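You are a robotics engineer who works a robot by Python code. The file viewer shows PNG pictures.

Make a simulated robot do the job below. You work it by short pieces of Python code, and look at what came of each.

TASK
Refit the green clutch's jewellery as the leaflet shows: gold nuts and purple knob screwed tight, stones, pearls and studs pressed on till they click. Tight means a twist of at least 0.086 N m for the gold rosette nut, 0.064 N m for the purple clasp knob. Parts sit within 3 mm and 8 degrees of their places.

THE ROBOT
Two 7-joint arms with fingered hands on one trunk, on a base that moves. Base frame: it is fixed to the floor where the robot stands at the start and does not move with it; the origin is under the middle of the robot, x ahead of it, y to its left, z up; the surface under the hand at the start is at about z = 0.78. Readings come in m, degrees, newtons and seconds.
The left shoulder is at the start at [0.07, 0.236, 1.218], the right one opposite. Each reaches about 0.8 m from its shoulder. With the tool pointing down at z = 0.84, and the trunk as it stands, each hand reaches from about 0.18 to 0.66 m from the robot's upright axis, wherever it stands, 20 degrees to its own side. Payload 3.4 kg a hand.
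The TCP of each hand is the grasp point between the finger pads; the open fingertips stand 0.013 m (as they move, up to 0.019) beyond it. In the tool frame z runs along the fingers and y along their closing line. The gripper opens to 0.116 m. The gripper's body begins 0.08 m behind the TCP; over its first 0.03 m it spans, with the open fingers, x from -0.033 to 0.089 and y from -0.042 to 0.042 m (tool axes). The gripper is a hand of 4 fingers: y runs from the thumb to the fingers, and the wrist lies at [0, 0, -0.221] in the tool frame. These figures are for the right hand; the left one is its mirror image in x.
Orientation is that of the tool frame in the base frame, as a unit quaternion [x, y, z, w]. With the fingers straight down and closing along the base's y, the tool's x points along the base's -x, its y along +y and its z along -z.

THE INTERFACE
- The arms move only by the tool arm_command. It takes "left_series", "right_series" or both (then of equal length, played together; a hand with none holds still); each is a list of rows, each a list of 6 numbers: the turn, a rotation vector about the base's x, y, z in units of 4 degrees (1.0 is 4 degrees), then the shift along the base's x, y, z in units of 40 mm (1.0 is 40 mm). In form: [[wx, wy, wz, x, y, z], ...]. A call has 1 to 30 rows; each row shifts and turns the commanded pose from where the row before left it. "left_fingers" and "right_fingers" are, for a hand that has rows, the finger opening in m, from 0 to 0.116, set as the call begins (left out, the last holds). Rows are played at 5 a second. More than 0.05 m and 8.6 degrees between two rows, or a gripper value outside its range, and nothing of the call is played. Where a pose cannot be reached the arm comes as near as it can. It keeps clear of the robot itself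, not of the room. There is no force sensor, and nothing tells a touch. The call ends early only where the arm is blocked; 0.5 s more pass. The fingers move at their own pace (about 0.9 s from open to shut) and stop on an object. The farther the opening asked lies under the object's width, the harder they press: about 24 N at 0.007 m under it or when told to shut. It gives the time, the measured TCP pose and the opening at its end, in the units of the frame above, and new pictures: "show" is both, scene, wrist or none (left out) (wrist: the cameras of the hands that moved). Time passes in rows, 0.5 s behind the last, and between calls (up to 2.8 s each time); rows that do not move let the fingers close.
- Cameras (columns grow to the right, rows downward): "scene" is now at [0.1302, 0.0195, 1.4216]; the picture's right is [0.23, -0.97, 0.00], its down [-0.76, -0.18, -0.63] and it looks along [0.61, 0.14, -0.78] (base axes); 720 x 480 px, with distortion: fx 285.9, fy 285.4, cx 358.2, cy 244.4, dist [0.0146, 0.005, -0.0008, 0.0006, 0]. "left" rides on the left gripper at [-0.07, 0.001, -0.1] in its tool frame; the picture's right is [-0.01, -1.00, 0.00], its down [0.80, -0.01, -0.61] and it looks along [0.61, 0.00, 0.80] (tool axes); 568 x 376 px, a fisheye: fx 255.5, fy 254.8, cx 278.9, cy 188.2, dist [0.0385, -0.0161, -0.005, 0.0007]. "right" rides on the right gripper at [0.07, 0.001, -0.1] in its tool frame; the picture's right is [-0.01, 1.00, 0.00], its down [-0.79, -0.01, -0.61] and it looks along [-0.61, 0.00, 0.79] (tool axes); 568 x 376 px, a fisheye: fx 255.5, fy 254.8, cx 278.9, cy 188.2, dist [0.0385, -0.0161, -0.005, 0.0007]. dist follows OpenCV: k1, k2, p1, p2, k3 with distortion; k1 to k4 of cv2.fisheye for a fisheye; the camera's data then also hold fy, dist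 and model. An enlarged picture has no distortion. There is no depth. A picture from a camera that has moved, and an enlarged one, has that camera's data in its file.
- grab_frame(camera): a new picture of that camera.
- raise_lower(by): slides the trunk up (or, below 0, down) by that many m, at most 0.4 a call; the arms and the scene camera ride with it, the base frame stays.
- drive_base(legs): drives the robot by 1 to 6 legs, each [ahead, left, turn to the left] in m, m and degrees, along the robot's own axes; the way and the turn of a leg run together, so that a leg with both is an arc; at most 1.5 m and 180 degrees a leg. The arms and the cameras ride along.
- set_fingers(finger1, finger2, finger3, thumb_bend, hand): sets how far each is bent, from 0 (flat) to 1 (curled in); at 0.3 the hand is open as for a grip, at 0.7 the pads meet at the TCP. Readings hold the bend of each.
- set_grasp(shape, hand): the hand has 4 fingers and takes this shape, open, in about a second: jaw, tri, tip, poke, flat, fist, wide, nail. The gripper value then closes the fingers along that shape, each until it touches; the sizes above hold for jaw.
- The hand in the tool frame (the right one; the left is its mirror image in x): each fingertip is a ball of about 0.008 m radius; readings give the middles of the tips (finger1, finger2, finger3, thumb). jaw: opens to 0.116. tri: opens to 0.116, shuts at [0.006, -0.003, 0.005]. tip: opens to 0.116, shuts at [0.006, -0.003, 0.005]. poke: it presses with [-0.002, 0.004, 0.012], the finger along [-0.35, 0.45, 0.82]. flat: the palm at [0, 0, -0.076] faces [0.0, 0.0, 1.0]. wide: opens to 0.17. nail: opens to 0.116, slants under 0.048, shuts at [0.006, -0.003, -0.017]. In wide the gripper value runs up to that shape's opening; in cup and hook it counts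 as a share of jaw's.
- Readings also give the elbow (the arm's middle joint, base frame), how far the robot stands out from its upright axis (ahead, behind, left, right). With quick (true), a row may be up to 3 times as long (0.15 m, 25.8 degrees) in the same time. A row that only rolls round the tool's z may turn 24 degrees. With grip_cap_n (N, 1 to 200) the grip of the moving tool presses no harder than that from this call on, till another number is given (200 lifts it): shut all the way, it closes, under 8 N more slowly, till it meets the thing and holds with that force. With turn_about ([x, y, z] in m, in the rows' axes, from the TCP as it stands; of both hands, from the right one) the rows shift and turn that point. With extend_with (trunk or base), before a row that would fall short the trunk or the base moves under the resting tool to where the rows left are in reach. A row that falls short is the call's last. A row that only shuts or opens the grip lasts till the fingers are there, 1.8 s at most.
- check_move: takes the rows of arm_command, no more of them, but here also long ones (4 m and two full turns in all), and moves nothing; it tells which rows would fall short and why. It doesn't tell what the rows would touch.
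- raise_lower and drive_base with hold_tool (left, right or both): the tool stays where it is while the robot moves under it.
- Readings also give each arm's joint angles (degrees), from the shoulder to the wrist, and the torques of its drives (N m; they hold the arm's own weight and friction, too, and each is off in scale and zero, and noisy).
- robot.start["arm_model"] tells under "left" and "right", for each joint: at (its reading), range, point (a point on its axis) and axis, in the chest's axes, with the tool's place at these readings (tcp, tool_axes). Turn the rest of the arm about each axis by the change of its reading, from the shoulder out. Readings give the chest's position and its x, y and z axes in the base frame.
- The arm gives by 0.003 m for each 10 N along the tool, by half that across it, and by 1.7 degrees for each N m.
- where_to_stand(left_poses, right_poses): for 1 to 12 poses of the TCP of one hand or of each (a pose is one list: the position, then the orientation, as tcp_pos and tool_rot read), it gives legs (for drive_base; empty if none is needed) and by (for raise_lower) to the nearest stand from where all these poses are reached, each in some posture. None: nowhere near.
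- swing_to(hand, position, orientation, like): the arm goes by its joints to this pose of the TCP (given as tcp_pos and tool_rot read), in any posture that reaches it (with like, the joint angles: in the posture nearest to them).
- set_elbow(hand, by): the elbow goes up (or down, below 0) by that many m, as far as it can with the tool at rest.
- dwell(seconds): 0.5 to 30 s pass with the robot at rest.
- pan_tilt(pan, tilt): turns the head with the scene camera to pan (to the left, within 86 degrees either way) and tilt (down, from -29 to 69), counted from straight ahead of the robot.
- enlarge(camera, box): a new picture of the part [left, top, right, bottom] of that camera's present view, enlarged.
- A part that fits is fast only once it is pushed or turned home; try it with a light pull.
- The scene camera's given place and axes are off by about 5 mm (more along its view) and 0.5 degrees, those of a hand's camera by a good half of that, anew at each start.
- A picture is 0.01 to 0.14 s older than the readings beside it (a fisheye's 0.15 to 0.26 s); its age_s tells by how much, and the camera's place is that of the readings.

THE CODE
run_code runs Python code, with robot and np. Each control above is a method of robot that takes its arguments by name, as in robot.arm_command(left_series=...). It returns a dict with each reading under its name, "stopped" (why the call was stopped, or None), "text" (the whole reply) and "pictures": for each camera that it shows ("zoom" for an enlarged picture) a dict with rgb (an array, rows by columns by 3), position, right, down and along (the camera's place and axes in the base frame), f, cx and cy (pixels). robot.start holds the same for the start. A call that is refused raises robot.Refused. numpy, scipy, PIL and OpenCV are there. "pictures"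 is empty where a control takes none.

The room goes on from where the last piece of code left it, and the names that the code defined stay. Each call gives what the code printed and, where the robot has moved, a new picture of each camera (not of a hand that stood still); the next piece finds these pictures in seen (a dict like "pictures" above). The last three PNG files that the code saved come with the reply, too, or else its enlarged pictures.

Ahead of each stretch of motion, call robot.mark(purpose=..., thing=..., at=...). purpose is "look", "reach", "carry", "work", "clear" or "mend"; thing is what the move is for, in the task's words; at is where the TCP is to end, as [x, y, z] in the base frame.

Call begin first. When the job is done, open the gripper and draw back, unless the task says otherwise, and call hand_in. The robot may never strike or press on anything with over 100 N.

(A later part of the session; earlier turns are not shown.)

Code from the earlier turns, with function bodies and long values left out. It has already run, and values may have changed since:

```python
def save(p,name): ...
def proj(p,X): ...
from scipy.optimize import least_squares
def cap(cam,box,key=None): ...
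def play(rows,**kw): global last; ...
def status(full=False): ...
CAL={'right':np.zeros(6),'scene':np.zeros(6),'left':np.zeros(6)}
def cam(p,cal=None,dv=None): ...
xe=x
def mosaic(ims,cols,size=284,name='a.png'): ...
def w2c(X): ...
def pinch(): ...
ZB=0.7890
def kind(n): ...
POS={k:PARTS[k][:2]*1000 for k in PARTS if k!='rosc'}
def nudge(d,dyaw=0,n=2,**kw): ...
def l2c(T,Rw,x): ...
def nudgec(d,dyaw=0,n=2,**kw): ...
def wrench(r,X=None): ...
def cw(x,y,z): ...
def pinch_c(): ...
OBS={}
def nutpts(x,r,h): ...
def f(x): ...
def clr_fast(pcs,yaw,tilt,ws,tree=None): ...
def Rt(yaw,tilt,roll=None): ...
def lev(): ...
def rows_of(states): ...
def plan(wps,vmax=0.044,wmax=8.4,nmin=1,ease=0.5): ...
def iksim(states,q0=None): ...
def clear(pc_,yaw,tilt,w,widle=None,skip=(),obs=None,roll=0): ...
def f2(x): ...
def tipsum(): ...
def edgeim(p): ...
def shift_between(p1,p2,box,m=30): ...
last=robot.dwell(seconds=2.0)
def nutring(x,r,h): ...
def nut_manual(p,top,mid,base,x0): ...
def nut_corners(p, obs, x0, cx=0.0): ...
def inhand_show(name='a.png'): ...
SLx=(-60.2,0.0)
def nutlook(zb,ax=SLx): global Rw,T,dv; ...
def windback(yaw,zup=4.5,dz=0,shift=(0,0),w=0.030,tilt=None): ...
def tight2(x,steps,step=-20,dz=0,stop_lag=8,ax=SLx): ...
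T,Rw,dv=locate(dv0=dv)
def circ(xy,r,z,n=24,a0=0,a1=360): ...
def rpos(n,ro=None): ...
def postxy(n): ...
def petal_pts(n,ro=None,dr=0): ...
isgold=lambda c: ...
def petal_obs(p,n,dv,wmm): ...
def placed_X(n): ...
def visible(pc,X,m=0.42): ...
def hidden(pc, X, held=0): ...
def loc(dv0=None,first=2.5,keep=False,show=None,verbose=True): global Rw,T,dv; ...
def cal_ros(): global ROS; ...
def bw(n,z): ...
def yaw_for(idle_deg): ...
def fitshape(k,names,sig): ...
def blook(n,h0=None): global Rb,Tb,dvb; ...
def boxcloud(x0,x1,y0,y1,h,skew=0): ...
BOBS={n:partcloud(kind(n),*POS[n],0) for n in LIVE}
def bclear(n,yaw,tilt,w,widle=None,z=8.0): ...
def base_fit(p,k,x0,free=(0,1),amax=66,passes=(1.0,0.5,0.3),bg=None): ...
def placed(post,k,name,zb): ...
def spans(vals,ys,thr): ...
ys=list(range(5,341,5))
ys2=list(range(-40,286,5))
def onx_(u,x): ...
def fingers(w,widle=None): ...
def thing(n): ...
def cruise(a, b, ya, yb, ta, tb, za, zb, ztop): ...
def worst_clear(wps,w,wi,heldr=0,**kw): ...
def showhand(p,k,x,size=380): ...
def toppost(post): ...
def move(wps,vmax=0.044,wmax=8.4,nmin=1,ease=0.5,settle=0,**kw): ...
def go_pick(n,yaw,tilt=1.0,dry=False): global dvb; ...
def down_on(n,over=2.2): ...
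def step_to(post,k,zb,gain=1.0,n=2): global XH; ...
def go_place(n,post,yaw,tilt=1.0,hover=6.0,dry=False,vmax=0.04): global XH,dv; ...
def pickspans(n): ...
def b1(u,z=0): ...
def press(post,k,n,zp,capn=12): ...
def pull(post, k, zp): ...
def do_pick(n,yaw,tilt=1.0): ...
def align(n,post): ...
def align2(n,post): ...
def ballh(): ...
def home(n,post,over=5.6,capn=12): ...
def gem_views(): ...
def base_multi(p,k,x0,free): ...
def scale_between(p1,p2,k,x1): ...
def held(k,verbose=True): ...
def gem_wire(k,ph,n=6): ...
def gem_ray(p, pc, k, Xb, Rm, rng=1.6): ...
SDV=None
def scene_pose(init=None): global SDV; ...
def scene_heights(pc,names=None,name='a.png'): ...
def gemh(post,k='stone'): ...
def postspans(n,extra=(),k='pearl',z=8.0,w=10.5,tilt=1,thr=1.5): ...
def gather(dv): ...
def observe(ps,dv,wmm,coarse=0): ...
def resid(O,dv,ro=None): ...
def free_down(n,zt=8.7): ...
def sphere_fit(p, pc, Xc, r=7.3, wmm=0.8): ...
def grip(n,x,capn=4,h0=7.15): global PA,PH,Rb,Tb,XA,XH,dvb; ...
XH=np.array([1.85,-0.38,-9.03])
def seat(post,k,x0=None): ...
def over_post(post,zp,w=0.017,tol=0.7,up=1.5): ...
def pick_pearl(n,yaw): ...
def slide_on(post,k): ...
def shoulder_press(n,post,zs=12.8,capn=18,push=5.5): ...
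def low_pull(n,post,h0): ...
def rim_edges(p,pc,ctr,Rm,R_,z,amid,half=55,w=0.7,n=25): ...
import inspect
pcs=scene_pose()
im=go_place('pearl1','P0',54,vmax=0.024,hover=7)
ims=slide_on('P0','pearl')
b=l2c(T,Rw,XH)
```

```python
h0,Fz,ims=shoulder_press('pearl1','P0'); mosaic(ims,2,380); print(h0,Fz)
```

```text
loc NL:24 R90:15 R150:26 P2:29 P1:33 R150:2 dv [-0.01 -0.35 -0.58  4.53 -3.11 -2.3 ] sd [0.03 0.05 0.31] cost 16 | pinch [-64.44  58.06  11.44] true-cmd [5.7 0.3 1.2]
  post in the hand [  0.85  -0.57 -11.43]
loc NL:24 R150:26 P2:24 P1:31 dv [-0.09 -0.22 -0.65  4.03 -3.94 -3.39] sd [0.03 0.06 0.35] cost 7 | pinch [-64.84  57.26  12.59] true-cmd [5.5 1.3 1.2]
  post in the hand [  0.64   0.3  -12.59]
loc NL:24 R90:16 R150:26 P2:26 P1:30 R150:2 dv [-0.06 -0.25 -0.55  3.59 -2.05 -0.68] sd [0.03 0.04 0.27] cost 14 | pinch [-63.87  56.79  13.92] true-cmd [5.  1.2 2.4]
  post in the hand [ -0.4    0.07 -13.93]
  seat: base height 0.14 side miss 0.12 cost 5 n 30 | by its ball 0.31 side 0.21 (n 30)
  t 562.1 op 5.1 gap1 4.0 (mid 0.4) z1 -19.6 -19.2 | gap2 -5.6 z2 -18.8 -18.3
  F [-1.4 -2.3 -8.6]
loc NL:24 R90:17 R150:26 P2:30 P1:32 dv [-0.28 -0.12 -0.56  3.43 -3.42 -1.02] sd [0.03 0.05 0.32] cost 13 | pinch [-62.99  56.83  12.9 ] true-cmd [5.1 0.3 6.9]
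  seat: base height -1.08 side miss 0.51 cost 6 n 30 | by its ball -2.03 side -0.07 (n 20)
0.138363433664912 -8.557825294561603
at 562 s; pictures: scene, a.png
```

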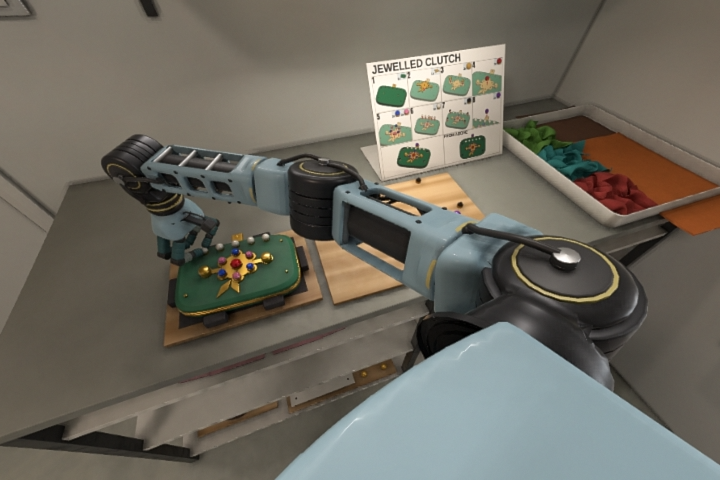

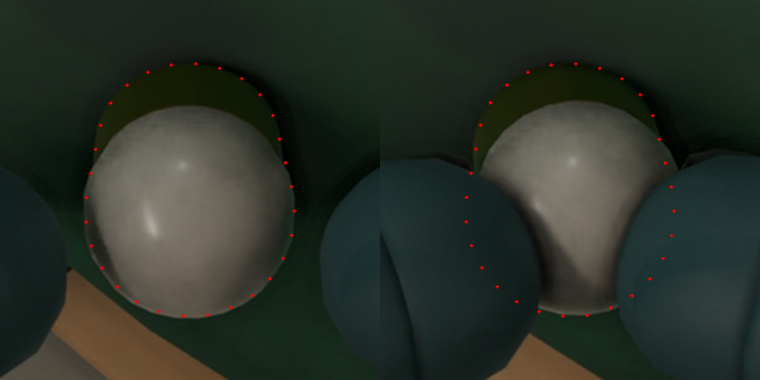

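```python
h1,h2,ims=low_pull('pearl1','P0',h0); mosaic(ims,2,380); print(pinch_c())
```

```text
loc NL:24 R90:16 R150:26 P2:27 P1:29 R150:2 dv [-0.04 -0.28 -0.57  3.67 -2.68 -1.96] sd [0.04 0.06 0.26] cost 15 | pinch [-62.9   56.87   9.59] true-cmd [ 4.9 -0.4  3. ]
  seat: base height -0.30 side miss 0.03 cost 5 n 30 | by its ball -0.35 side 0.10 (n 30)
  t 564.7 op 7.5 gap1 11.0 (mid 0.6) z1 -18.8 -18.6 | gap2 -3.3 z2 -17.8 -17.4
  tips at 11.3
loc NL:24 R90:16 R150:26 P2:26 P1:33 dv [-0.2  -0.16 -0.65  4.28 -2.9  -2.55] sd [0.03 0.04 0.34] cost 12 | pinch [-63.95  57.36  14.49] true-cmd [5.4 0.7 1.9]
  t 565.9 op 5.3 gap1 6.2 (mid -0.1) z1 -18.1 -18.4 | gap2 -3.3 z2 -17.8 -17.4
  seat: base height -0.65 side miss 0.04 cost 6 n 30 | by its ball -0.86 side 0.15 (n 23)
  loose 0.14 pressed -0.30 pulled -0.65
[-63.9466  57.361   14.4852]
at 566 s; pictures: scene, a.png
```

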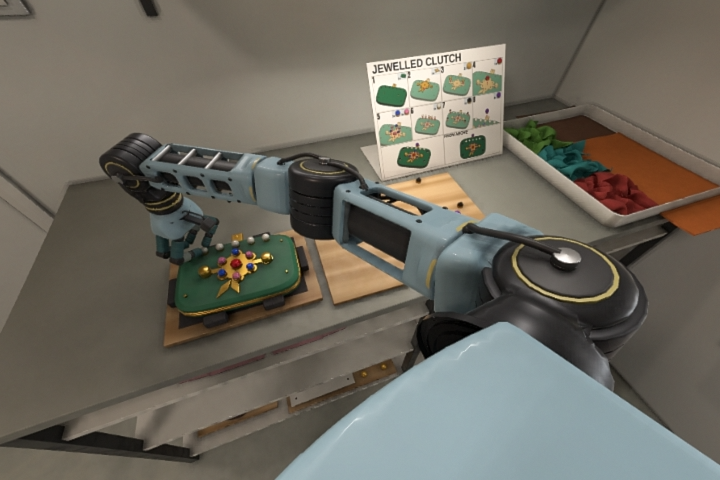

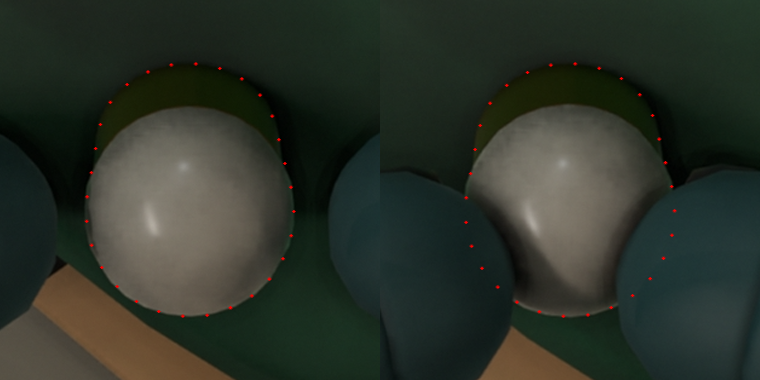

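```python
placed('P0','pearl','pearl1',-0.3)
try:
    pcs=scene_pose(); out=scene_heights(pcs,['P0','P1','P2','P3','P4'])
except Exception as e: print(e)
```

```text
scene FR:24 NL:24 NR:24 R30:16 R90:13 R150:13 R210:20 R270:12 R330:23 [-0.02 -0.49 -0.44 -1.66 -1.85  4.91] cost 22
P0 above seat 0.24 sideways 0.03
P1 above seat 0.30 sideways 0.05
P2 above seat 0.22 sideways 0.01
P3 above seat 0.15 sideways 0.00
P4 above seat 0.06 sideways 0.02
at 566 s; pictures: a.png
```

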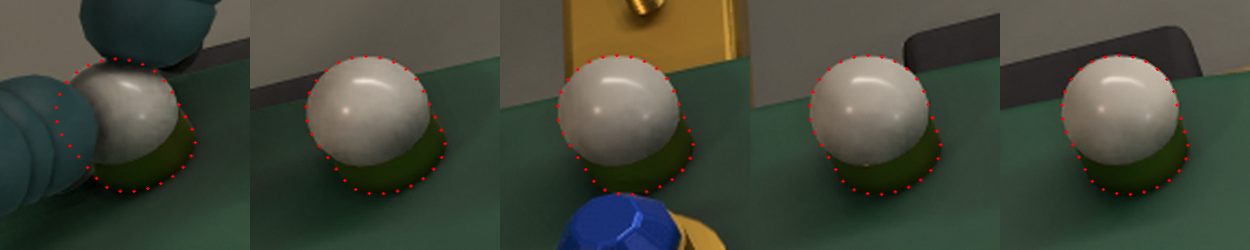

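```python
for n in ['FL','FR','NL','NR']:
    print(n,np.round(postxy(n),1),np.round(cw(*postxy(n),0)*1000),toppost(n),postspans(n,k='black',z=8,w=11),postspans(n,w=21,z=8))
for n in ['black1','black2','black3','black4','knob']: pickspans(n)
print(POS); print(ys[0],ys[-1],ys2[0],ys2[-1]); print(list(OBS), list(BOBS))
```

```text
FL [-95.4  43.1] [643. 556. 831.] 5.2 ([(55, 115), (145, 155)], 15.6) ([(55, 110), (150, 155)], 15.8)
FR [95.4 43.1] [647. 365. 831.] 5.2 ([(5, 20), (205, 215), (250, 310)], 16.1) ([(5, 20), (205, 215), (250, 305)], 16.4)
NL [-95.4 -43.2] [557. 555. 831.] 5.2 ([(25, 35), (70, 215), (250, 260)], 37.2) ([(25, 35), (70, 215), (250, 260)], 37.1)
NR [ 95.4 -43.2] [560. 364. 831.] 5.2 ([(105, 115), (145, 295), (325, 335)], 36.6) ([(105, 110), (150, 290), (330, 335)], 37.5)
black1 [(-40, 10), (30, 250), (270, 285)]
black2 [(150, 215)]
black3 [(-40, 25), (255, 285)]
black4 [(-40, 285)]
knob [(20, 40), (60, 215), (240, 260)]
{'pearl1': array([757.371 , 272.4766]), 'pearl2': array([745.7482, 195.5905]), 'pearl3': array([777.2442,  48.0278]), 'pearl4': array([571.9998, 222.9333]), 'pearl5': array([511.6521,  79.3261]), 'pink1': array([724.403, 279.834]), 'pink2': array([778.1898,   3.0186]), 'pink3': array([740.1578, -32.5297]), 'blue1': array([680.6423, 273.5557]), 'blue2': array([573.9641, 262.6834]), 'blue3': array([533.7047, 215.486 ]), 'red': array([665.049 , 199.2658]), 'black1': array([787.8185, 118.2246]), 'black2': array([807.7214, -32.7034]), 'black3': array([682.0436, -99.5867]), 'black4': array([539.8556, -56.627 ]), 'nut1': array([ 567.612 , -116.8953]), 'nut2': array([ 748.751, -105.668]), 'knob': array([641.7984, -65.4803])}
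5 340 -40 285
['P0', 'P1', 'P2', 'P3', 'P4', 'FL', 'FR', 'NL', 'NR', 'R30', 'R90', 'R150', 'R210', 'R270', 'R330', 'C', 'ros', 'SL', 'SR', 'K'] ['pearl1', 'pearl2', 'pearl3', 'pearl4', 'pearl5', 'pink1', 'pink2', 'pink3', 'blue1', 'blue2', 'blue3', 'red', 'black1', 'black2', 'black3', 'black4', 'knob', 'railL', 'railR', 'railblock', 'railclutch', 'railleaf']
at 566 s; pictures: none, as the robot has not moved
```

```python
go_pick('black1',72,dry=True)
ims=do_pick('black1',72); status()
```

```text
(14, [2.0, 14.0, 23.0, 24.0, 23.0, 24.0, 36.0, 39.0, 49.0, 60.0, 56.0, 50.0, 34.0, 22.0, 9.0], 'ik 0.00', 'j7', array([99., 45.]))
(14, [2.0, 14.0, 23.0, 24.0, 23.0, 24.0, 36.0, 39.0, 49.0, 60.0, 56.0, 50.0, 34.0, 22.0, 9.0], 'ik 0.00', 'j7', array([99., 45.]))
board ['black1'] dv [ 0.02  0.02  0.25  0.13 -0.53 -1.81] height 24.2 +-0.3 pinch-cmd [1.  3.6 3.7]
fit black [ -0.02   1.06 -24.01   0.     0.13  -0.02] n 47 cost 9.1
  F [-0.4 -0.4 -3. ]
  t 571.4 op 24.7 gap1 23.9 (mid -0.0) z1 -18.5 -17.7 | gap2 23.9 z2 -17.9 -18.1
board ['black1'] dv [ 0.02 -0.    0.26  0.4   0.02 -2.04] height 7.0 +-0.3 pinch-cmd [1.2 3.7 4.8]
fit black [-0.02 -0.49 -6.95  0.   -0.01 -0.03] n 44 cost 11.1
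  t 572.9 op 8.8 gap1 11.3 (mid 0.4) z1 -18.7 -17.8 | gap2 -1.2 z2 -19.5 -17.5
no landmarks
  on board [-0.4  -0.35 -7.15] cost 2 30
t 572.9 stop None tcp [0.7943 0.1354 0.7814] yaw 72.0 err mm [1.2 2.7 6.8] deg [0.4  0.01 0.02] open 0.0088
  q [63.5, 59.8, -66.8, 57.0, -99.8, 82.0, 43.6] tau [10.27, 4.18, 4.77, 1.39, 0.08, -0.13, -0.15]
at 573 s; pictures: scene, right, a.png
```

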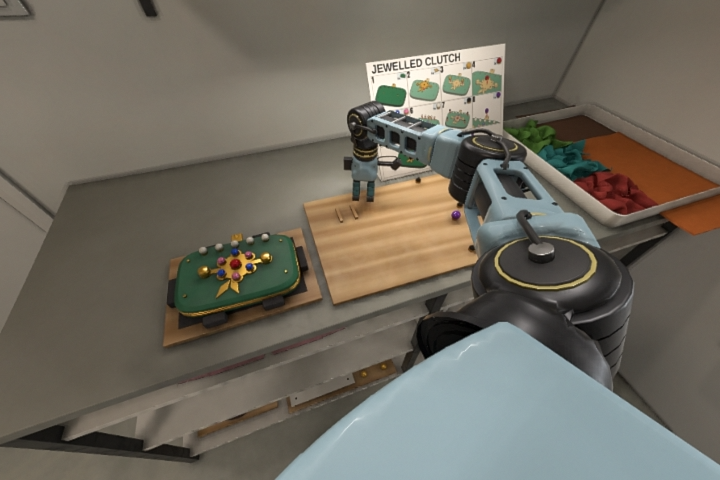

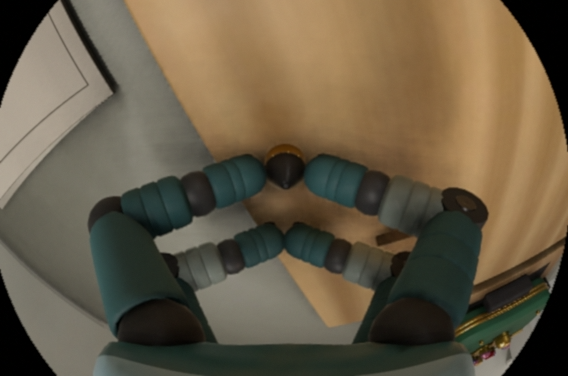

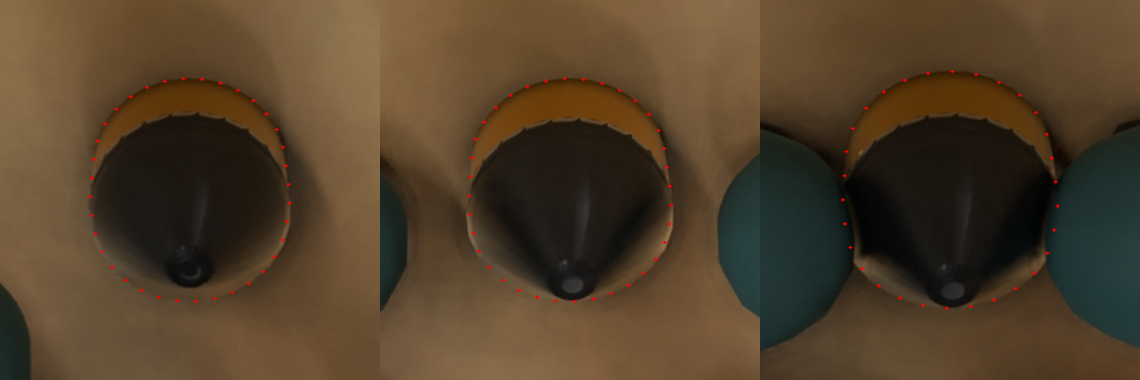

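```python
pcs=scene_pose(); out=scene_heights(pcs,['P0','P1','P2','P3','P4'],name='b.png')
assert out['P0']<np.mean([out[k] for k in ['P1','P2']])+0.25
OFC=np.array([-.0055,-0.0005,-.003])
go_place('black1','FL',82,vmax=0.024,hover=7,dry=True)
```

```text
scene FL:24 FR:24 NL:24 NR:24 R30:17 R90:13 R150:13 R210:20 R270:12 R330:23 [-0.11 -0.39 -0.42 -0.81 -1.3   5.7 ] cost 21
P0 above seat -0.03 sideways 0.09
P1 above seat 0.01 sideways 0.07
P2 above seat 0.07 sideways 0.04
P3 above seat -0.04 sideways 0.04
P4 above seat -0.04 sideways 0.02
(26, [9.0, 20.0, 24.0, 28.0, 42.0, 52.0, 50.0, 50.0, 54.0, 55.0, 61.0, 52.0, 47.0, 41.0, 34.0, 33.0, 23.0, 22.0, 21.0, 18.0, 19.0, 17.0, 18.0, 18.0, 20.0, 13.0, 1.0], 'ik 0.00', 'j7', array([44., 70.]))
at 573 s; pictures: b.png
```

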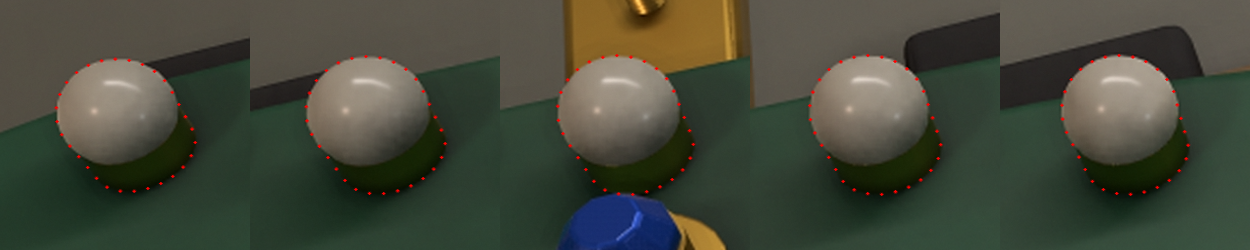

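```python
im=go_place('black1','FL',82,vmax=0.024,hover=7)
mosaic([im],1,480); status()
```

```text
(26, [9.0, 20.0, 24.0, 28.0, 42.0, 52.0, 50.0, 50.0, 54.0, 55.0, 61.0, 52.0, 47.0, 41.0, 34.0, 33.0, 23.0, 22.0, 21.0, 18.0, 19.0, 17.0, 18.0, 18.0, 20.0, 13.0, 1.0], 'ik 0.00', 'j7', array([44., 70.]))
  t 579.4 op 8.7 gap1 11.3 (mid 0.4) z1 -18.7 -17.8 | gap2 -1.5 z2 -19.5 -18.5
loc NL:24 P1:22 P0:24 dv [-0.12 -0.34 -0.66  4.29 -2.37 -1.19] sd [0.05 0.06 0.37] cost 8 | pinch [-95.84  44.95  19.7 ] true-cmd [7.  1.4 2.8]
  in hand [-0.4  -0.07 -7.06] cost 4 n 30 gem shift [-3, 1, 0.66]
  base [-96.28  44.98  12.64] miss [-0.9   1.84]
t 579.4 stop None tcp [0.6423 0.5764 0.8361] yaw 82.0 err mm [1.4 2.2 5.3] deg [ 0.39  0.12 -0.03] open 0.0087
  q [79.8, -2.3, -73.2, 31.8, -109.4, 88.7, 71.1] tau [16.14, 0.05, 3.47, 2.94, 0.14, -0.03, -0.06]
at 579 s; pictures: scene, right, a.png
```

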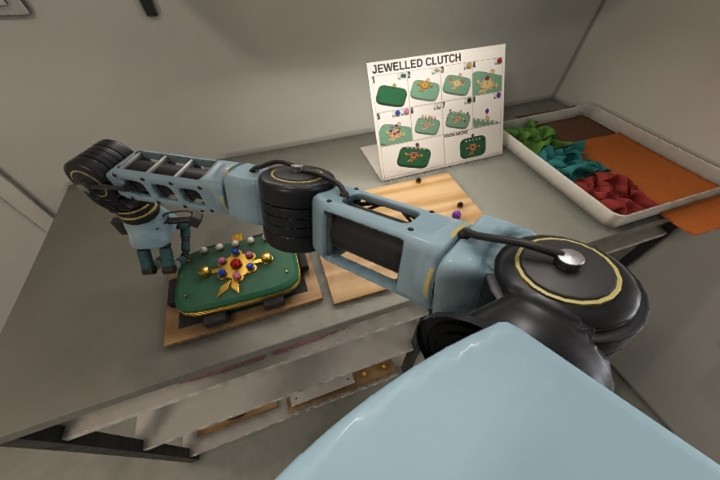

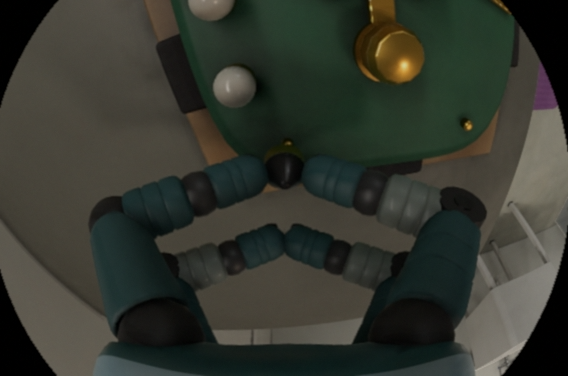

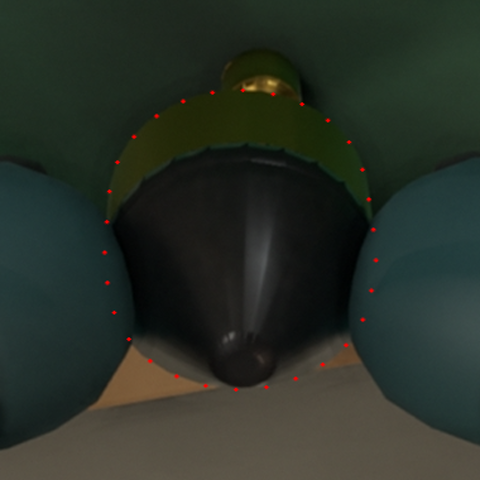

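```python
ims=slide_on('FL','black'); b=l2c(T,Rw,XH)
if b[2]>2.4: ims.append(step_to('FL','black',1.4,gain=0.9))
mosaic(ims,4,380); print(l2c(T,Rw,XH), postxy('FL'))
```

```text
loc NL:24 P1:25 P0:22 dv [-0.27 -0.31 -0.73  5.8  -3.22 -0.59] sd [0.05 0.07 0.36] cost 7 | pinch [-94.74  43.71  14.81] true-cmd [7.3 1.1 4.5]
  in hand [-0.4  -0.11 -7.1 ] cost 3 n 30 gem shift [-3, 1, 0.65]
  asked [ 0.77 -1.56 -6.54] went [ 1.09 -1.23 -4.89] base 7.71 miss [0.21 0.56] F [0.  0.2 0.2]
loc NL:24 P1:26 P0:17 dv [-0.27 -0.3  -0.7   5.37 -3.13 -0.32] sd [0.05 0.08 0.36] cost 5 | pinch [-93.93  42.76   9.94] true-cmd [6.9 0.1 4.4]
  in hand [-0.4  -0.1  -7.04] cost 2 n 30 gem shift [-3, 1, 0.67]
  asked [-0.18 -0.48 -4.81] went [ 0.81 -0.95 -4.88] base 2.9 miss [ 1.03 -0.39] F [ 0.2  0.2 -0.6]
loc NL:24 P1:22 P0:21 dv [-0.14 -0.35 -0.57  5.58 -2.9  -1.73] sd [0.05 0.11 0.35] cost 7 | pinch [-95.18  42.85   7.76] true-cmd [6.6 0.4 3.8]
  in hand [-0.4  -0.15 -6.89] cost 4 n 30 gem shift [-4, 4, 0.59]
  asked [-0.92  0.35 -1.5 ] went [-1.25  0.1  -2.17] base 0.87 miss [-0.26 -0.36] F [-0.4  0.5 -2.6]
[-95.6422  42.7797   0.8718] [-95.3788  43.1371]
at 582 s; pictures: scene, right, a.png
```

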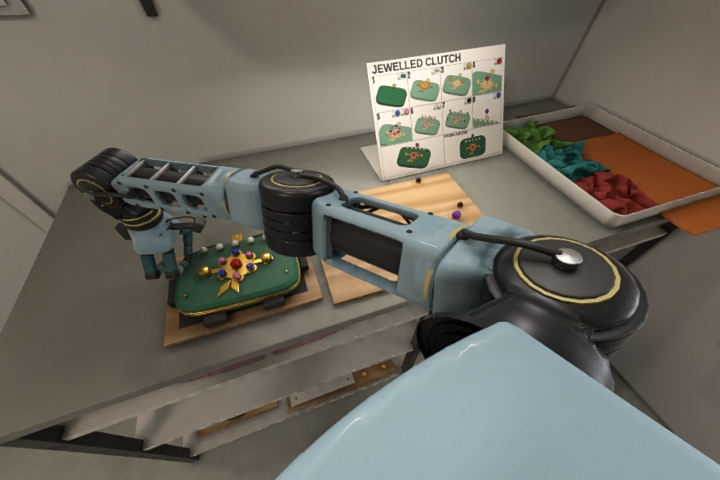

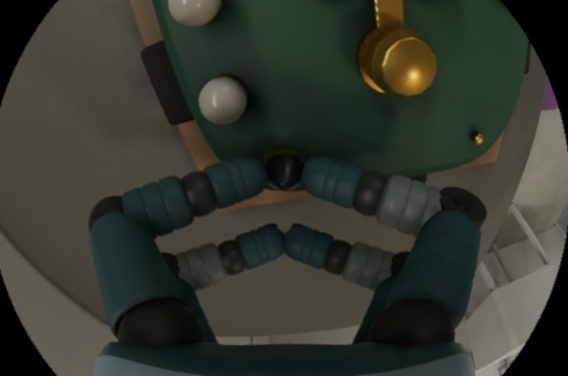

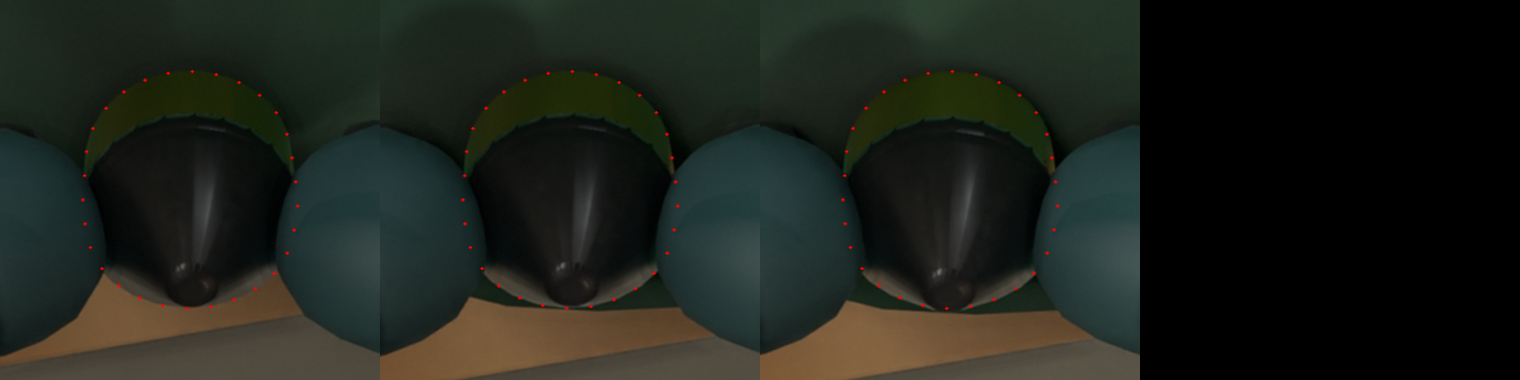

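```python
h0,Fz,ims=shoulder_press('black1','FL',zs=13.2,capn=18,push=5.5); mosaic(ims,2,380); print(h0,Fz)
```

```text
loc NL:24 P1:18 P0:24 dv [ 0.03 -0.21 -0.71  5.31 -3.53 -2.48] sd [0.05 0.1  0.37] cost 6 | pinch [-96.64  43.86  12.2 ] true-cmd [7.3 1.7 1.8]
  post in the hand [  1.47  -0.51 -12.19]
loc NL:24 P1:20 P0:23 dv [-0.18 -0.25 -0.66  4.69 -2.6  -1.05] sd [0.05 0.08 0.37] cost 5 | pinch [-95.64  43.75  13.26] true-cmd [7.5 2.1 2. ]
  post in the hand [  0.42  -0.59 -13.25]
  seat: base height -0.75 side miss 0.00 cost 3 n 30 
  t 586.1 op 3.5 gap1 4.8 (mid 0.9) z1 -18.2 -18.5 | gap2 -5.4 z2 -19.9 -20.2
  F [ -5.2  -5.1 -10.7]
loc NL:24 P1:19 P0:21 dv [-0.14 -0.45 -0.78  5.09 -3.39 -2.54] sd [0.05 0.09 0.37] cost 6 | pinch [-94.73  43.42  13.06] true-cmd [7.2 1.2 7.3]
  seat: base height -0.70 side miss -0.04 cost 4 n 30 
-0.7451527202356756 -10.73538669141788
at 586 s; pictures: scene, right, a.png
```

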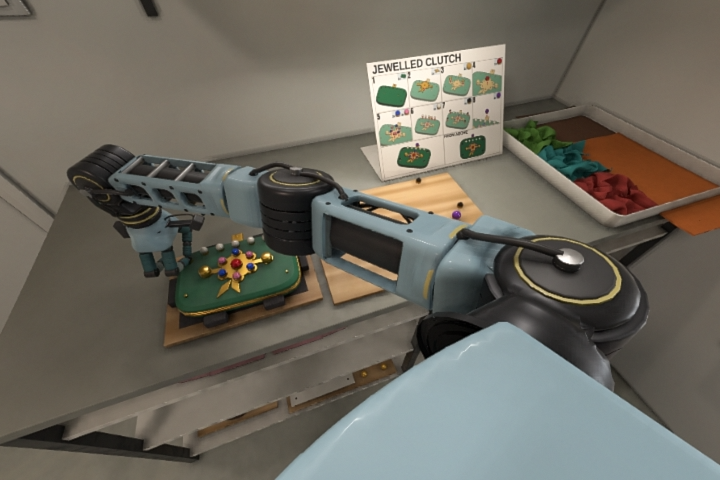

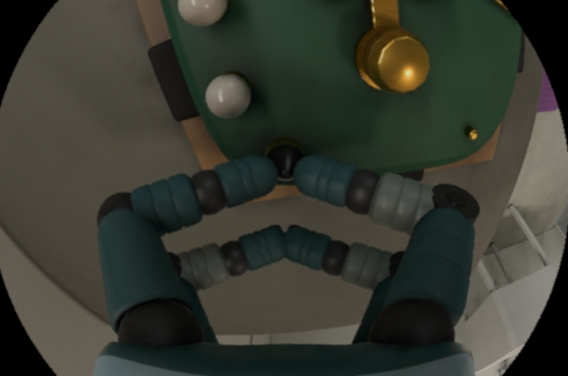

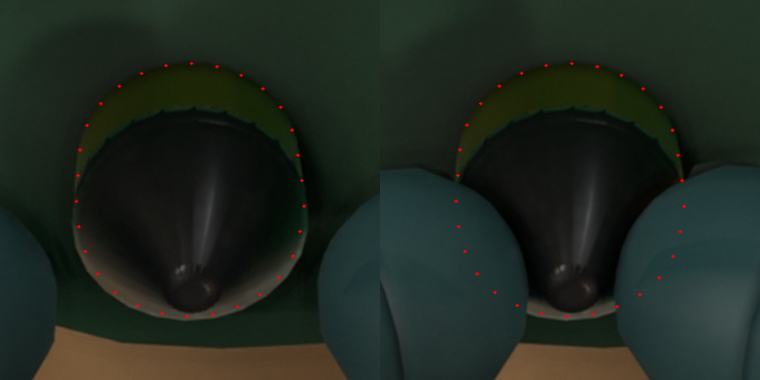

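```python
def stud_pull(n,post,h0,zc=4.2):
    k=kind(n);d=postxy(post)-pinch_c()[:2];z=w2c(pinch())[0][2]
    nudgec([d[0]*0.5,d[1]*0.5,zc-z],n=3,settle=1,right_fingers=0.019);loc(first=1.5);h1,i0=seat(post,k);print('  F',wrench(last)[:3].round(1))
    play([[0]*6]*2,right_fingers=0.0,grip_cap_n=5);tipsum();print('  tips at %.1f'%ballh())
    nudge([0,0,6.5],n=2,settle=1);loc(first=1.5);tipsum();h2,i1=seat(post,k);print('  loose %.2f pressed %.2f pulled %.2f'%(h0,h1,h2),'F',wrench(last)[:3].round(1));return h1,h2,[i0,i1]
h1,h2,ims=stud_pull('black1','FL',h0); mosaic(ims,2,380); print(pinch_c())
```

```text
loc NL:24 P1:25 P0:26 dv [-0.03 -0.23 -0.83  6.07 -2.49 -2.28] sd [0.05 0.1  0.33] cost 7 | pinch [-93.79  43.43   7.95] true-cmd [ 7.4 -0.1  3.8]
  seat: base height -0.73 side miss 0.02 cost 3 n 30 
  F [-0.4  0.1 -1. ]
  t 588.7 op 8.2 gap1 13.4 (mid 0.2) z1 -16.7 -17.2 | gap2 -2.9 z2 -17.2 -17.0
  tips at 7.9
loc NL:24 P1:23 P0:18 dv [-0.25 -0.41 -0.79  4.3  -2.31 -1.52] sd [0.06 0.07 0.36] cost 5 | pinch [-94.39  43.32  14.04] true-cmd [7.3 0.5 3.3]
  t 589.9 op 5.7 gap1 6.2 (mid 0.4) z1 -18.7 -18.1 | gap2 -3.8 z2 -18.1 -18.1
  seat: base height -0.66 side miss -0.02 cost 3 n 30 
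  loose -0.75 pressed -0.73 pulled -0.66 F [ 1.1 -0.1  1.4]
[-94.3916  43.3199  14.041 ]
at 590 s; pictures: scene, a.png
```

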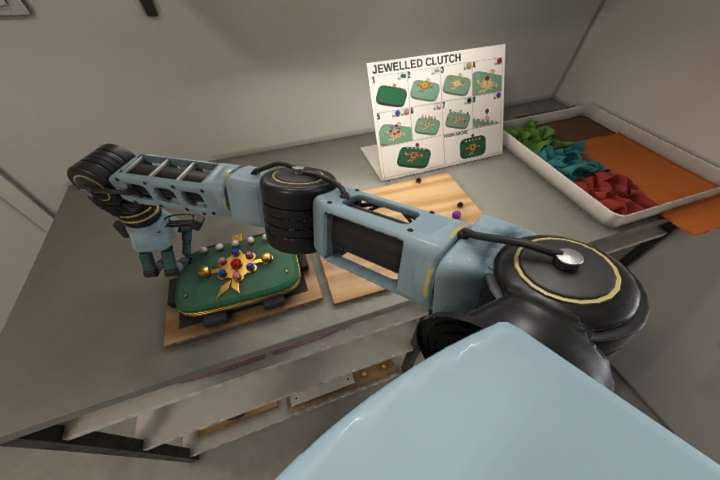

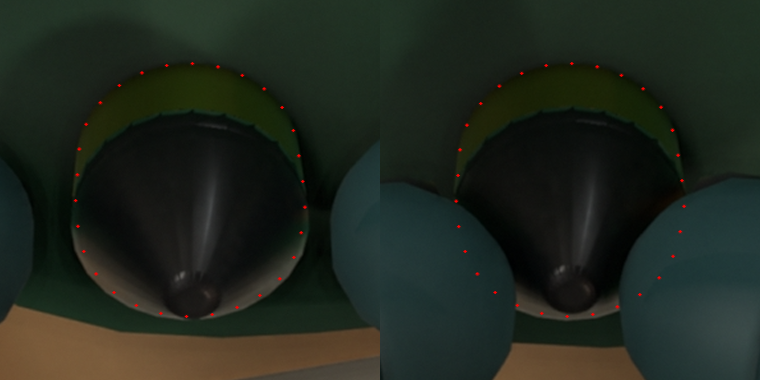

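```python
placed('FL','black','black1',-0.3)
L=BOBS['railleaf'];print(L.shape,L.min(0),L.max(0))
for z in np.unique(L[:,2].round(0))[::4]:
    m=np.abs(L[:,2]-z)<0.6; print(z,L[m][[0,-1]].round(0).tolist())
for y in range(140,230,10): print(y,bclear('black2',y,1,24),bclear('black2',y,1,10,-3))
```

```text
(7000, 3) [ 851.8344 -233.4555   -9.    ] [868.8067  63.0592 198.    ]
-9.0 [[852.0, 63.0, -9.0], [869.0, -233.0, -9.0]]
3.0 [[852.0, 63.0, 3.0], [869.0, -233.0, 3.0]]
15.0 [[852.0, 63.0, 15.0], [869.0, -233.0, 15.0]]
27.0 [[852.0, 63.0, 27.0], [869.0, -233.0, 27.0]]
39.0 [[852.0, 63.0, 39.0], [869.0, -233.0, 39.0]]
51.0 [[852.0, 63.0, 51.0], [869.0, -233.0, 51.0]]
63.0 [[852.0, 63.0, 63.0], [869.0, -233.0, 63.0]]
75.0 [[852.0, 63.0, 75.0], [869.0, -233.0, 75.0]]
87.0 [[852.0, 63.0, 87.0], [869.0, -233.0, 87.0]]
99.0 [[852.0, 63.0, 99.0], [869.0, -233.0, 99.0]]
111.0 [[852.0, 63.0, 111.0], [869.0, -233.0, 111.0]]
123.0 [[852.0, 63.0, 123.0], [869.0, -233.0, 123.0]]
135.0 [[852.0, 63.0, 135.0], [869.0, -233.0, 135.0]]
147.0 [[852.0, 63.0, 147.0], [869.0, -233.0, 147.0]]
159.0 [[852.0, 63.0, 159.0], [869.0, -233.0, 159.0]]
171.0 [[852.0, 63.0, 171.0], [869.0, -233.0, 171.0]]
183.0 [[852.0, 63.0, 183.0], [869.0, -233.0, 183.0]]
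195.0 [[852.0, 63.0, 195.0], [869.0, -233.0, 195.0]]
140 (-6.6, 'railleaf') (-1.7, 'railleaf')
150 (2.5, 'railleaf') (6.4, 'railleaf')
160 (12.8, 'railleaf') (15.5, 'railleaf')
170 (23.8, 'railleaf') (25.4, 'railleaf')
180 (35.4, 'railleaf') (35.7, 'railleaf')
190 (31.3, 'railleaf') (32.2, 'railleaf')
200 (19.9, 'railleaf') (21.9, 'railleaf')
210 (9.1, 'railleaf') (12.2, 'railleaf')
220 (-0.8, 'railleaf') (3.4, 'railleaf')
at 590 s; pictures: none, as the robot has not moved
```

```python
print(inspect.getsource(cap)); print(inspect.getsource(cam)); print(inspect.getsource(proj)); 
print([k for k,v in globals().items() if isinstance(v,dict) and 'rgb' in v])
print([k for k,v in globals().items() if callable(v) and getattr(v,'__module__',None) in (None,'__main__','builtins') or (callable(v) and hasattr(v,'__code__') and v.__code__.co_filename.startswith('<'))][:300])
pL=cap('scene',[345,30,525,210]); save(pL,'a.png')
```

```text
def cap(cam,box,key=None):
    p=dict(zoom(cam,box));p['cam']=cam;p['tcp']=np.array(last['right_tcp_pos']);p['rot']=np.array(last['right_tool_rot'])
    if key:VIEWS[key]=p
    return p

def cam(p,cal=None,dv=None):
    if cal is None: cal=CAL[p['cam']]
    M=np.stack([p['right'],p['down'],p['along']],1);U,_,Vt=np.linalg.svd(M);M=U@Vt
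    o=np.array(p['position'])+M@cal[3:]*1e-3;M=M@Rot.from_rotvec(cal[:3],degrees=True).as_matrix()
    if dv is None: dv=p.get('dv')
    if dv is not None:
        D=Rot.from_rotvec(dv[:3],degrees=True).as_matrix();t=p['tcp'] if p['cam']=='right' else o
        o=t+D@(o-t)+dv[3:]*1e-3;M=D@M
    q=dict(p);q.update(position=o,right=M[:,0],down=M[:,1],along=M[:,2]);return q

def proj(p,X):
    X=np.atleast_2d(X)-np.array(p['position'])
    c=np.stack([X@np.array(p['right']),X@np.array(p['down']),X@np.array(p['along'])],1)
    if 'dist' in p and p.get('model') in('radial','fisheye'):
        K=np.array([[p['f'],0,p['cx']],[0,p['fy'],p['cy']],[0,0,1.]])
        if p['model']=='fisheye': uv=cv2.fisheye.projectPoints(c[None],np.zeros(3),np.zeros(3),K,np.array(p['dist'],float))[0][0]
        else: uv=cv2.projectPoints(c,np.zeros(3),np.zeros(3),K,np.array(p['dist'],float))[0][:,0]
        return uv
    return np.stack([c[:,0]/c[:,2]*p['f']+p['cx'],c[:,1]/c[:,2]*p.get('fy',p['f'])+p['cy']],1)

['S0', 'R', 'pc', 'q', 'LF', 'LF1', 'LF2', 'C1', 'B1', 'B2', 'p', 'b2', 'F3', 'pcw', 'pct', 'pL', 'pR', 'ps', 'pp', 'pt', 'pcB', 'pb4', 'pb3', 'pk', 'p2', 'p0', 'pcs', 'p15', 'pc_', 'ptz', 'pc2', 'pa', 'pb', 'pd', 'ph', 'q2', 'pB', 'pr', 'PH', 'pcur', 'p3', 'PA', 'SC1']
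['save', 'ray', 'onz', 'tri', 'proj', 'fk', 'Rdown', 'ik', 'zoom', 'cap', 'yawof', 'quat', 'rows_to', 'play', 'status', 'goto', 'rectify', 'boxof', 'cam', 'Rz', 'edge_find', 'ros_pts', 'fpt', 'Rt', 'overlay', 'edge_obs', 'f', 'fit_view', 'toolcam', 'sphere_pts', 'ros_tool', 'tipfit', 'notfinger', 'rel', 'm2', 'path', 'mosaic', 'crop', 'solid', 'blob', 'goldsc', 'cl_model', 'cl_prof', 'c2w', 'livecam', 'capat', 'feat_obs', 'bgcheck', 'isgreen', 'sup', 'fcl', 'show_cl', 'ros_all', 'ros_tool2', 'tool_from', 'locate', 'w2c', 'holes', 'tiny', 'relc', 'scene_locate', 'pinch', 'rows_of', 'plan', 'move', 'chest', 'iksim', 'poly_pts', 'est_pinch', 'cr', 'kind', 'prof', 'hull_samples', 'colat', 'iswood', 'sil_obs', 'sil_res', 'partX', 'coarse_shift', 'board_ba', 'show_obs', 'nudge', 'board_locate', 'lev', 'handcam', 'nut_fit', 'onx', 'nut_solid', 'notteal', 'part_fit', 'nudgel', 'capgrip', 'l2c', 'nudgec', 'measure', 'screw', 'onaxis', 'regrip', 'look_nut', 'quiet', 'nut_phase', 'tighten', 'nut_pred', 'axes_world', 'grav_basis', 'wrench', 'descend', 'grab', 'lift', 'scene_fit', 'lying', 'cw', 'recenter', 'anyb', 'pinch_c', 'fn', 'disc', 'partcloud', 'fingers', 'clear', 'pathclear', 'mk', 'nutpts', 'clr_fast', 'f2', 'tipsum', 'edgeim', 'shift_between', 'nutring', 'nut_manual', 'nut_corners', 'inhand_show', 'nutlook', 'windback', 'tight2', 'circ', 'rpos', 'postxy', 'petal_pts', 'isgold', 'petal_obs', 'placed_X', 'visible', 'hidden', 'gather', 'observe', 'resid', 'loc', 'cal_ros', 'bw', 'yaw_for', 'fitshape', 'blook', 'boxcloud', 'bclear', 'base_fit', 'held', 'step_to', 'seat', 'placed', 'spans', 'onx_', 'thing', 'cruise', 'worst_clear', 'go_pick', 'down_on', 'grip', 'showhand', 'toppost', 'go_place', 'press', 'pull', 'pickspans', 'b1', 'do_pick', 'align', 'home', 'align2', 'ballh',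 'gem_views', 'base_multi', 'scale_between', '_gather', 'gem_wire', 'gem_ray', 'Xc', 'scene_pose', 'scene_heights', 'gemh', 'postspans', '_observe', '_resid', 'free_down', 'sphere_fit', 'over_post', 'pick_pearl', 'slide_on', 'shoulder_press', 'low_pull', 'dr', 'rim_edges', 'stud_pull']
at 590 s; pictures: a.png
```

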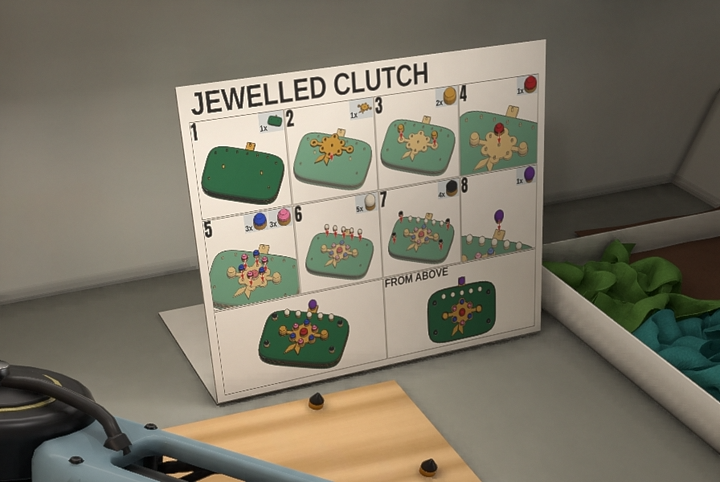

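```python
q_=cam(pL,None,SDV); U=np.array([[176,87],[546,40],[540,330],[218,403]],float)
def rect(x):
    a=np.r_[x[0],x[1],0.781];b=np.r_[x[2],x[3],0.781];e=(b-a)/np.linalg.norm(b-a);nb=np.r_[-e[1],e[0],0]
    up=(np.array([0,0,1])*np.cos(np.radians(x[5]))+nb*np.sin(np.radians(x[5])))*x[4]
    return np.array([a+up,b+up,b,a])
s=least_squares(lambda x:(proj(q_,rect(x))-U).ravel(),[.852,.063,.869,-.233,.21,10]);print(s.x,s.fun.round(1));LEAF=rect(s.x);print(LEAF.round(4))
print(proj(q_,bw('black2',0)),proj(q_,bw('black3',0)))
```

```text
[ 0.8462  0.0576  0.8721 -0.3646  0.3019 29.9625] [-0.   0.4 -0.  -0.4  0.   0.3  0.  -0.3]
[[ 0.9966  0.0668  1.0425]
 [ 1.0226 -0.3553  1.0425]
 [ 0.8721 -0.3646  0.781 ]
 [ 0.8462  0.0576  0.781 ]]
[[309.1841 404.0781]] [[421.3752 469.347 ]]
at 590 s; pictures: none, as the robot has not moved
```

```python
uu,vv=np.meshgrid(np.linspace(0,1,140),np.linspace(0,1,100));G=LEAF[3]+uu.ravel()[:,None]*(LEAF[2]-LEAF[3])+vv.ravel()[:,None]*(LEAF[0]-LEAF[3])
BOBS['railleaf']=np.c_[G[:,:2]*1000,(G[:,2]-ZB)*1000]
go_pick('black2',178,dry=True)
ims=do_pick('black2',178); status()
```

```text
(27, [-2.0, 9.0, 15.0, 20.0, 20.0, 21.0, 23.0, 23.0, 21.0, 21.0, 20.0, 21.0, 31.0, 40.0, 61.0, 64.0, 62.0, 61.0, 69.0, 83.0, 74.0, 58.0, 46.0, 37.0, 31.0, 27.0, 18.0, 6.0], 'ik 0.00', 'j7', array([ 70., -87.]))
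(27, [-2.0, 9.0, 15.0, 20.0, 20.0, 21.0, 23.0, 23.0, 21.0, 21.0, 20.0, 21.0, 31.0, 40.0, 61.0, 64.0, 62.0, 61.0, 69.0, 83.0, 74.0, 58.0, 46.0, 37.0, 31.0, 27.0, 18.0, 6.0], 'ik 0.00', 'j7', array([ 70., -87.]))
board ['black2', 'black3', 'knob'] dv [ 0.06  0.43  0.27  1.44 -0.06 -2.37] height 22.0 +-0.3 pinch-cmd [3.5 2.4 1.5]
fit black [ -1.1    0.98 -21.62  -0.    -0.19  -0.05] n 41 cost 9.2
  F [-0.3  1.  -2.8]
  t 598.0 op 23.5 gap1 23.1 (mid -0.0) z1 -18.0 -17.1 | gap2 24.2 z2 -17.3 -16.7
board ['black2', 'black3'] dv [-0.18  0.38  0.43  0.87 -2.39 -0.71] height 7.5 +-0.3 pinch-cmd [3.7 2.4 2.8]
fit black [-0.66 -0.22 -7.57  0.   -0.06  0.  ] n 32 cost 6.4
  t 599.6 op 8.2 gap1 11.3 (mid 0.5) z1 -17.7 -18.1 | gap2 -3.6 z2 -18.0 -18.2
board ['knob'] dv [-0.03  0.05  0.19 -0.86  0.24 -1.22] height 7.5 +-0.5 pinch-cmd [1.2 4.  2.8]
  on board [-0.59 -0.2  -7.21] cost 3 30
t 599.6 stop None tcp [ 0.7871 -0.0312  0.7821] yaw 178.0 err mm [1.7 3.  5.1] deg [-0.12  0.38  0.05] open 0.0082
  q [62.0, 68.2, -67.4, 40.9, -93.8, 81.3, -86.6] tau [9.2, 5.62, 4.24, 0.7, 0.04, 0.01, -0.03]
at 600 s; pictures: scene, right, a.png
```

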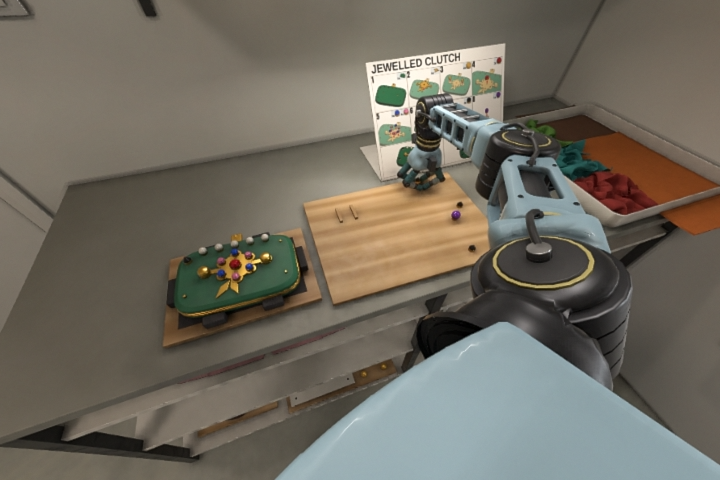

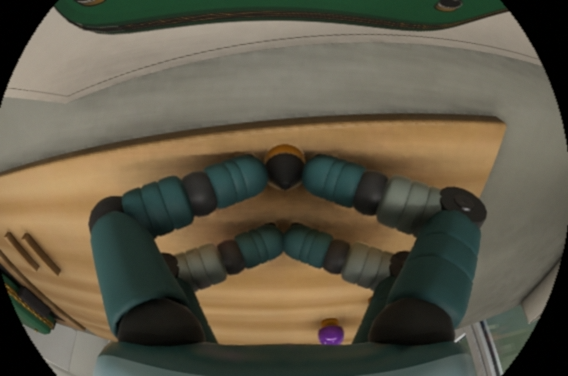

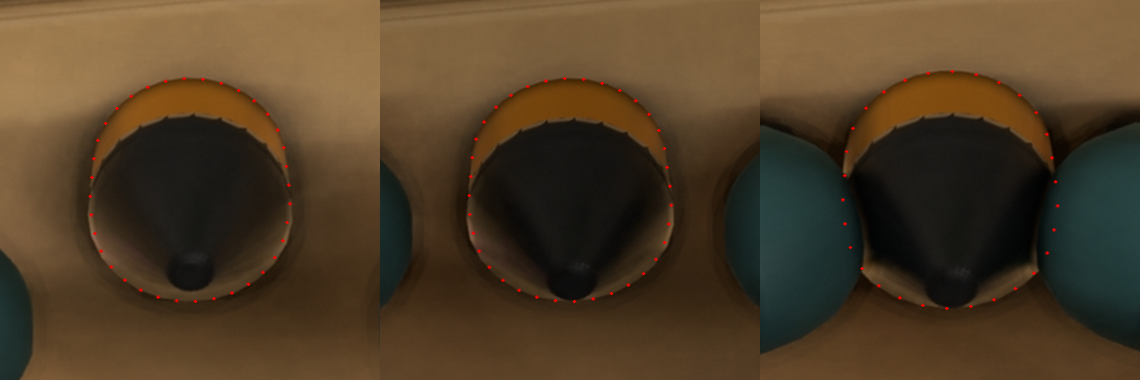

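```python
OFC=np.array([-.006,-0.0015,-.003])
go_place('black2','NL',140,vmax=0.026,hover=7,dry=True)
im=go_place('black2','NL',140,vmax=0.026,hover=7)
mosaic([im],1,480); status()
```

```text
Traceback (most recent call last):
  File "code270", line 3, in <module>
    go_place('black2','NL',140,vmax=0.026,hover=7,dry=True)
    ~~~~~~~~^^^^^^^^^^^^^^^^^^^^^^^^^^^^^^^^^^^^^^^^^^^^^^^
  File "code188", line 30, in go_place
    k=kind(n);a=pinch();xo=Rz(yaw+180)@np.r_[XH[:2],0]*1e-3;b=cw(*postxy(post),toppost(post)+hover-XH[2])+OFC-xo
                                                                  ~~~~~~^^^^^^
  File "code159", line 6, in postxy
    def postxy(n): return rpos(n) if n[0] in 'CR' else (np.array([0,91.4]) if n=='K' else cl_model(CLM)[n][:2])
                                                                                          ~~~~~~~~^^^^^
  File "code37", line 18, in cl_model
    return {**{'P%d'%i:np.array([(i-2)*sp,py,0]) for i in range(5)},'FL':np.array([-cx,cy1,0]),'FR':np.array([cx,cy1,0]),'NL':np.array([-cx,-cy2,0]),'NR':np.array([cx,-cy2,0]),'SL':np.array([-G[0],0,0]),'SR':np.array([G[0],0,0])}
                                                                                                                                                                                     ~~~~~~~~^^^^^^^^^^^^^
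ValueError: setting an array element with a sequence. The requested array has an inhomogeneous shape after 1 dimensions. The detected shape was (3,) + inhomogeneous part.
at 600 s; pictures: none, as the robot has not moved
```

```python
import dis, types
def gl(code):
    s_={i.argval for i in dis.get_instructions(code) if i.opname=='LOAD_GLOBAL'}
    for c_ in code.co_consts:
        if isinstance(c_,types.CodeType): s_|=gl(c_)
    return s_
FN={k_:v_ for k_,v_ in globals().items() if isinstance(v_,types.FunctionType) and v_.__code__.co_filename.startswith('code')}
for nm_ in ['G','U','L','s','pL','q_','uu','vv','out','b','y','z','m','pc','rect']:
    print(nm_,[k_ for k_,v_ in FN.items() if nm_ in gl(v_.__code__)])
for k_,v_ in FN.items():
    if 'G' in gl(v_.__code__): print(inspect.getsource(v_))
import linecache
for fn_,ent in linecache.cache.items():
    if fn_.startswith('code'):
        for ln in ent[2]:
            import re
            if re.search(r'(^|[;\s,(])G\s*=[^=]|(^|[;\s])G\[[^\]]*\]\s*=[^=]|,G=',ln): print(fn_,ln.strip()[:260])
```

```text
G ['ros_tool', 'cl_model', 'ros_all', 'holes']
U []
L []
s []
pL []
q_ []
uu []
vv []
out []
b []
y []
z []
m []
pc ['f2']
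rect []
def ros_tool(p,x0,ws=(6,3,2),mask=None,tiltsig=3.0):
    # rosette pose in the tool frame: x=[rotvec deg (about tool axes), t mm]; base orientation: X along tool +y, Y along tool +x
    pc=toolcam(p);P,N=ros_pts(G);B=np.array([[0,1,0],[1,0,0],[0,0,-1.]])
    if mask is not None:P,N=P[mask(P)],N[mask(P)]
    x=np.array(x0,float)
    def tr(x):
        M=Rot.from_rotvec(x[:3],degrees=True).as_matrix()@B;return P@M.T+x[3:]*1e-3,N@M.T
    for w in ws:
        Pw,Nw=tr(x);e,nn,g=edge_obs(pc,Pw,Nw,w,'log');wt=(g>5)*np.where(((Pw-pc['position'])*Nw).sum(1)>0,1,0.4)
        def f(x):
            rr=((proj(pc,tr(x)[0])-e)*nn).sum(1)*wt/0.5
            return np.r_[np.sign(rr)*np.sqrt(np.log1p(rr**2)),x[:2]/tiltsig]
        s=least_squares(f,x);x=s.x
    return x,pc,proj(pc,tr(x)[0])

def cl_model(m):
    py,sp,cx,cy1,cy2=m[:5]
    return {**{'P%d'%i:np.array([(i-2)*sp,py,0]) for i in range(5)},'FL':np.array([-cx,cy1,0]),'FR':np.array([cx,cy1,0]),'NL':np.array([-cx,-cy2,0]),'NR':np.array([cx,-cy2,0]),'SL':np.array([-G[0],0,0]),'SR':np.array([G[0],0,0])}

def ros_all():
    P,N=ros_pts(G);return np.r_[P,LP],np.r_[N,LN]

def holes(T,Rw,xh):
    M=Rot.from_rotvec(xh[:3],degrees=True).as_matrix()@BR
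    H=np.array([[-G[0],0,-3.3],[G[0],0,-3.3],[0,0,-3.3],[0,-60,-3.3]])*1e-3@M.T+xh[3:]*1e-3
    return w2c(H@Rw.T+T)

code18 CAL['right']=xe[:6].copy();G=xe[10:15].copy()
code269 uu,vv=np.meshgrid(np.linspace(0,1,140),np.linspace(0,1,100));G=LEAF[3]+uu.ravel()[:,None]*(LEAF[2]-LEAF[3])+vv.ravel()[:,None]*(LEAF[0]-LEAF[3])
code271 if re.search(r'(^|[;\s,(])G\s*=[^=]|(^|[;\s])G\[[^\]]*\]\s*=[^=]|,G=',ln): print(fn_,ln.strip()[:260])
at 600 s; pictures: none, as the robot has not moved
```

```python
print(np.round(xe,3),CAL['right'])
G=np.array(xe[10:15]).copy();print(G,postxy('SL'),SLx)
```

```text
[   0.262   -0.185    0.273   -2.566   -1.051   -0.538  628.983   53.274  796.823 -154.49    60.202   12.138    3.659   31.068   11.357   -0.107   -0.176
    0.31     0.359   -0.099    0.268   -0.177    0.117    0.395   -0.527   -0.705   -0.568    0.042    0.081   -0.315   -0.448    1.106   -0.18    -0.094
    0.057   -0.462    0.617   -0.301    0.482] [ 0.2619 -0.1847  0.2729 -2.2647 -3.1783  2.2407]
[60.2016 12.1376  3.6587 31.0682 11.3567] [-60.2016   0.    ] (-60.2, 0.0)
at 600 s; pictures: none, as the robot has not moved
```

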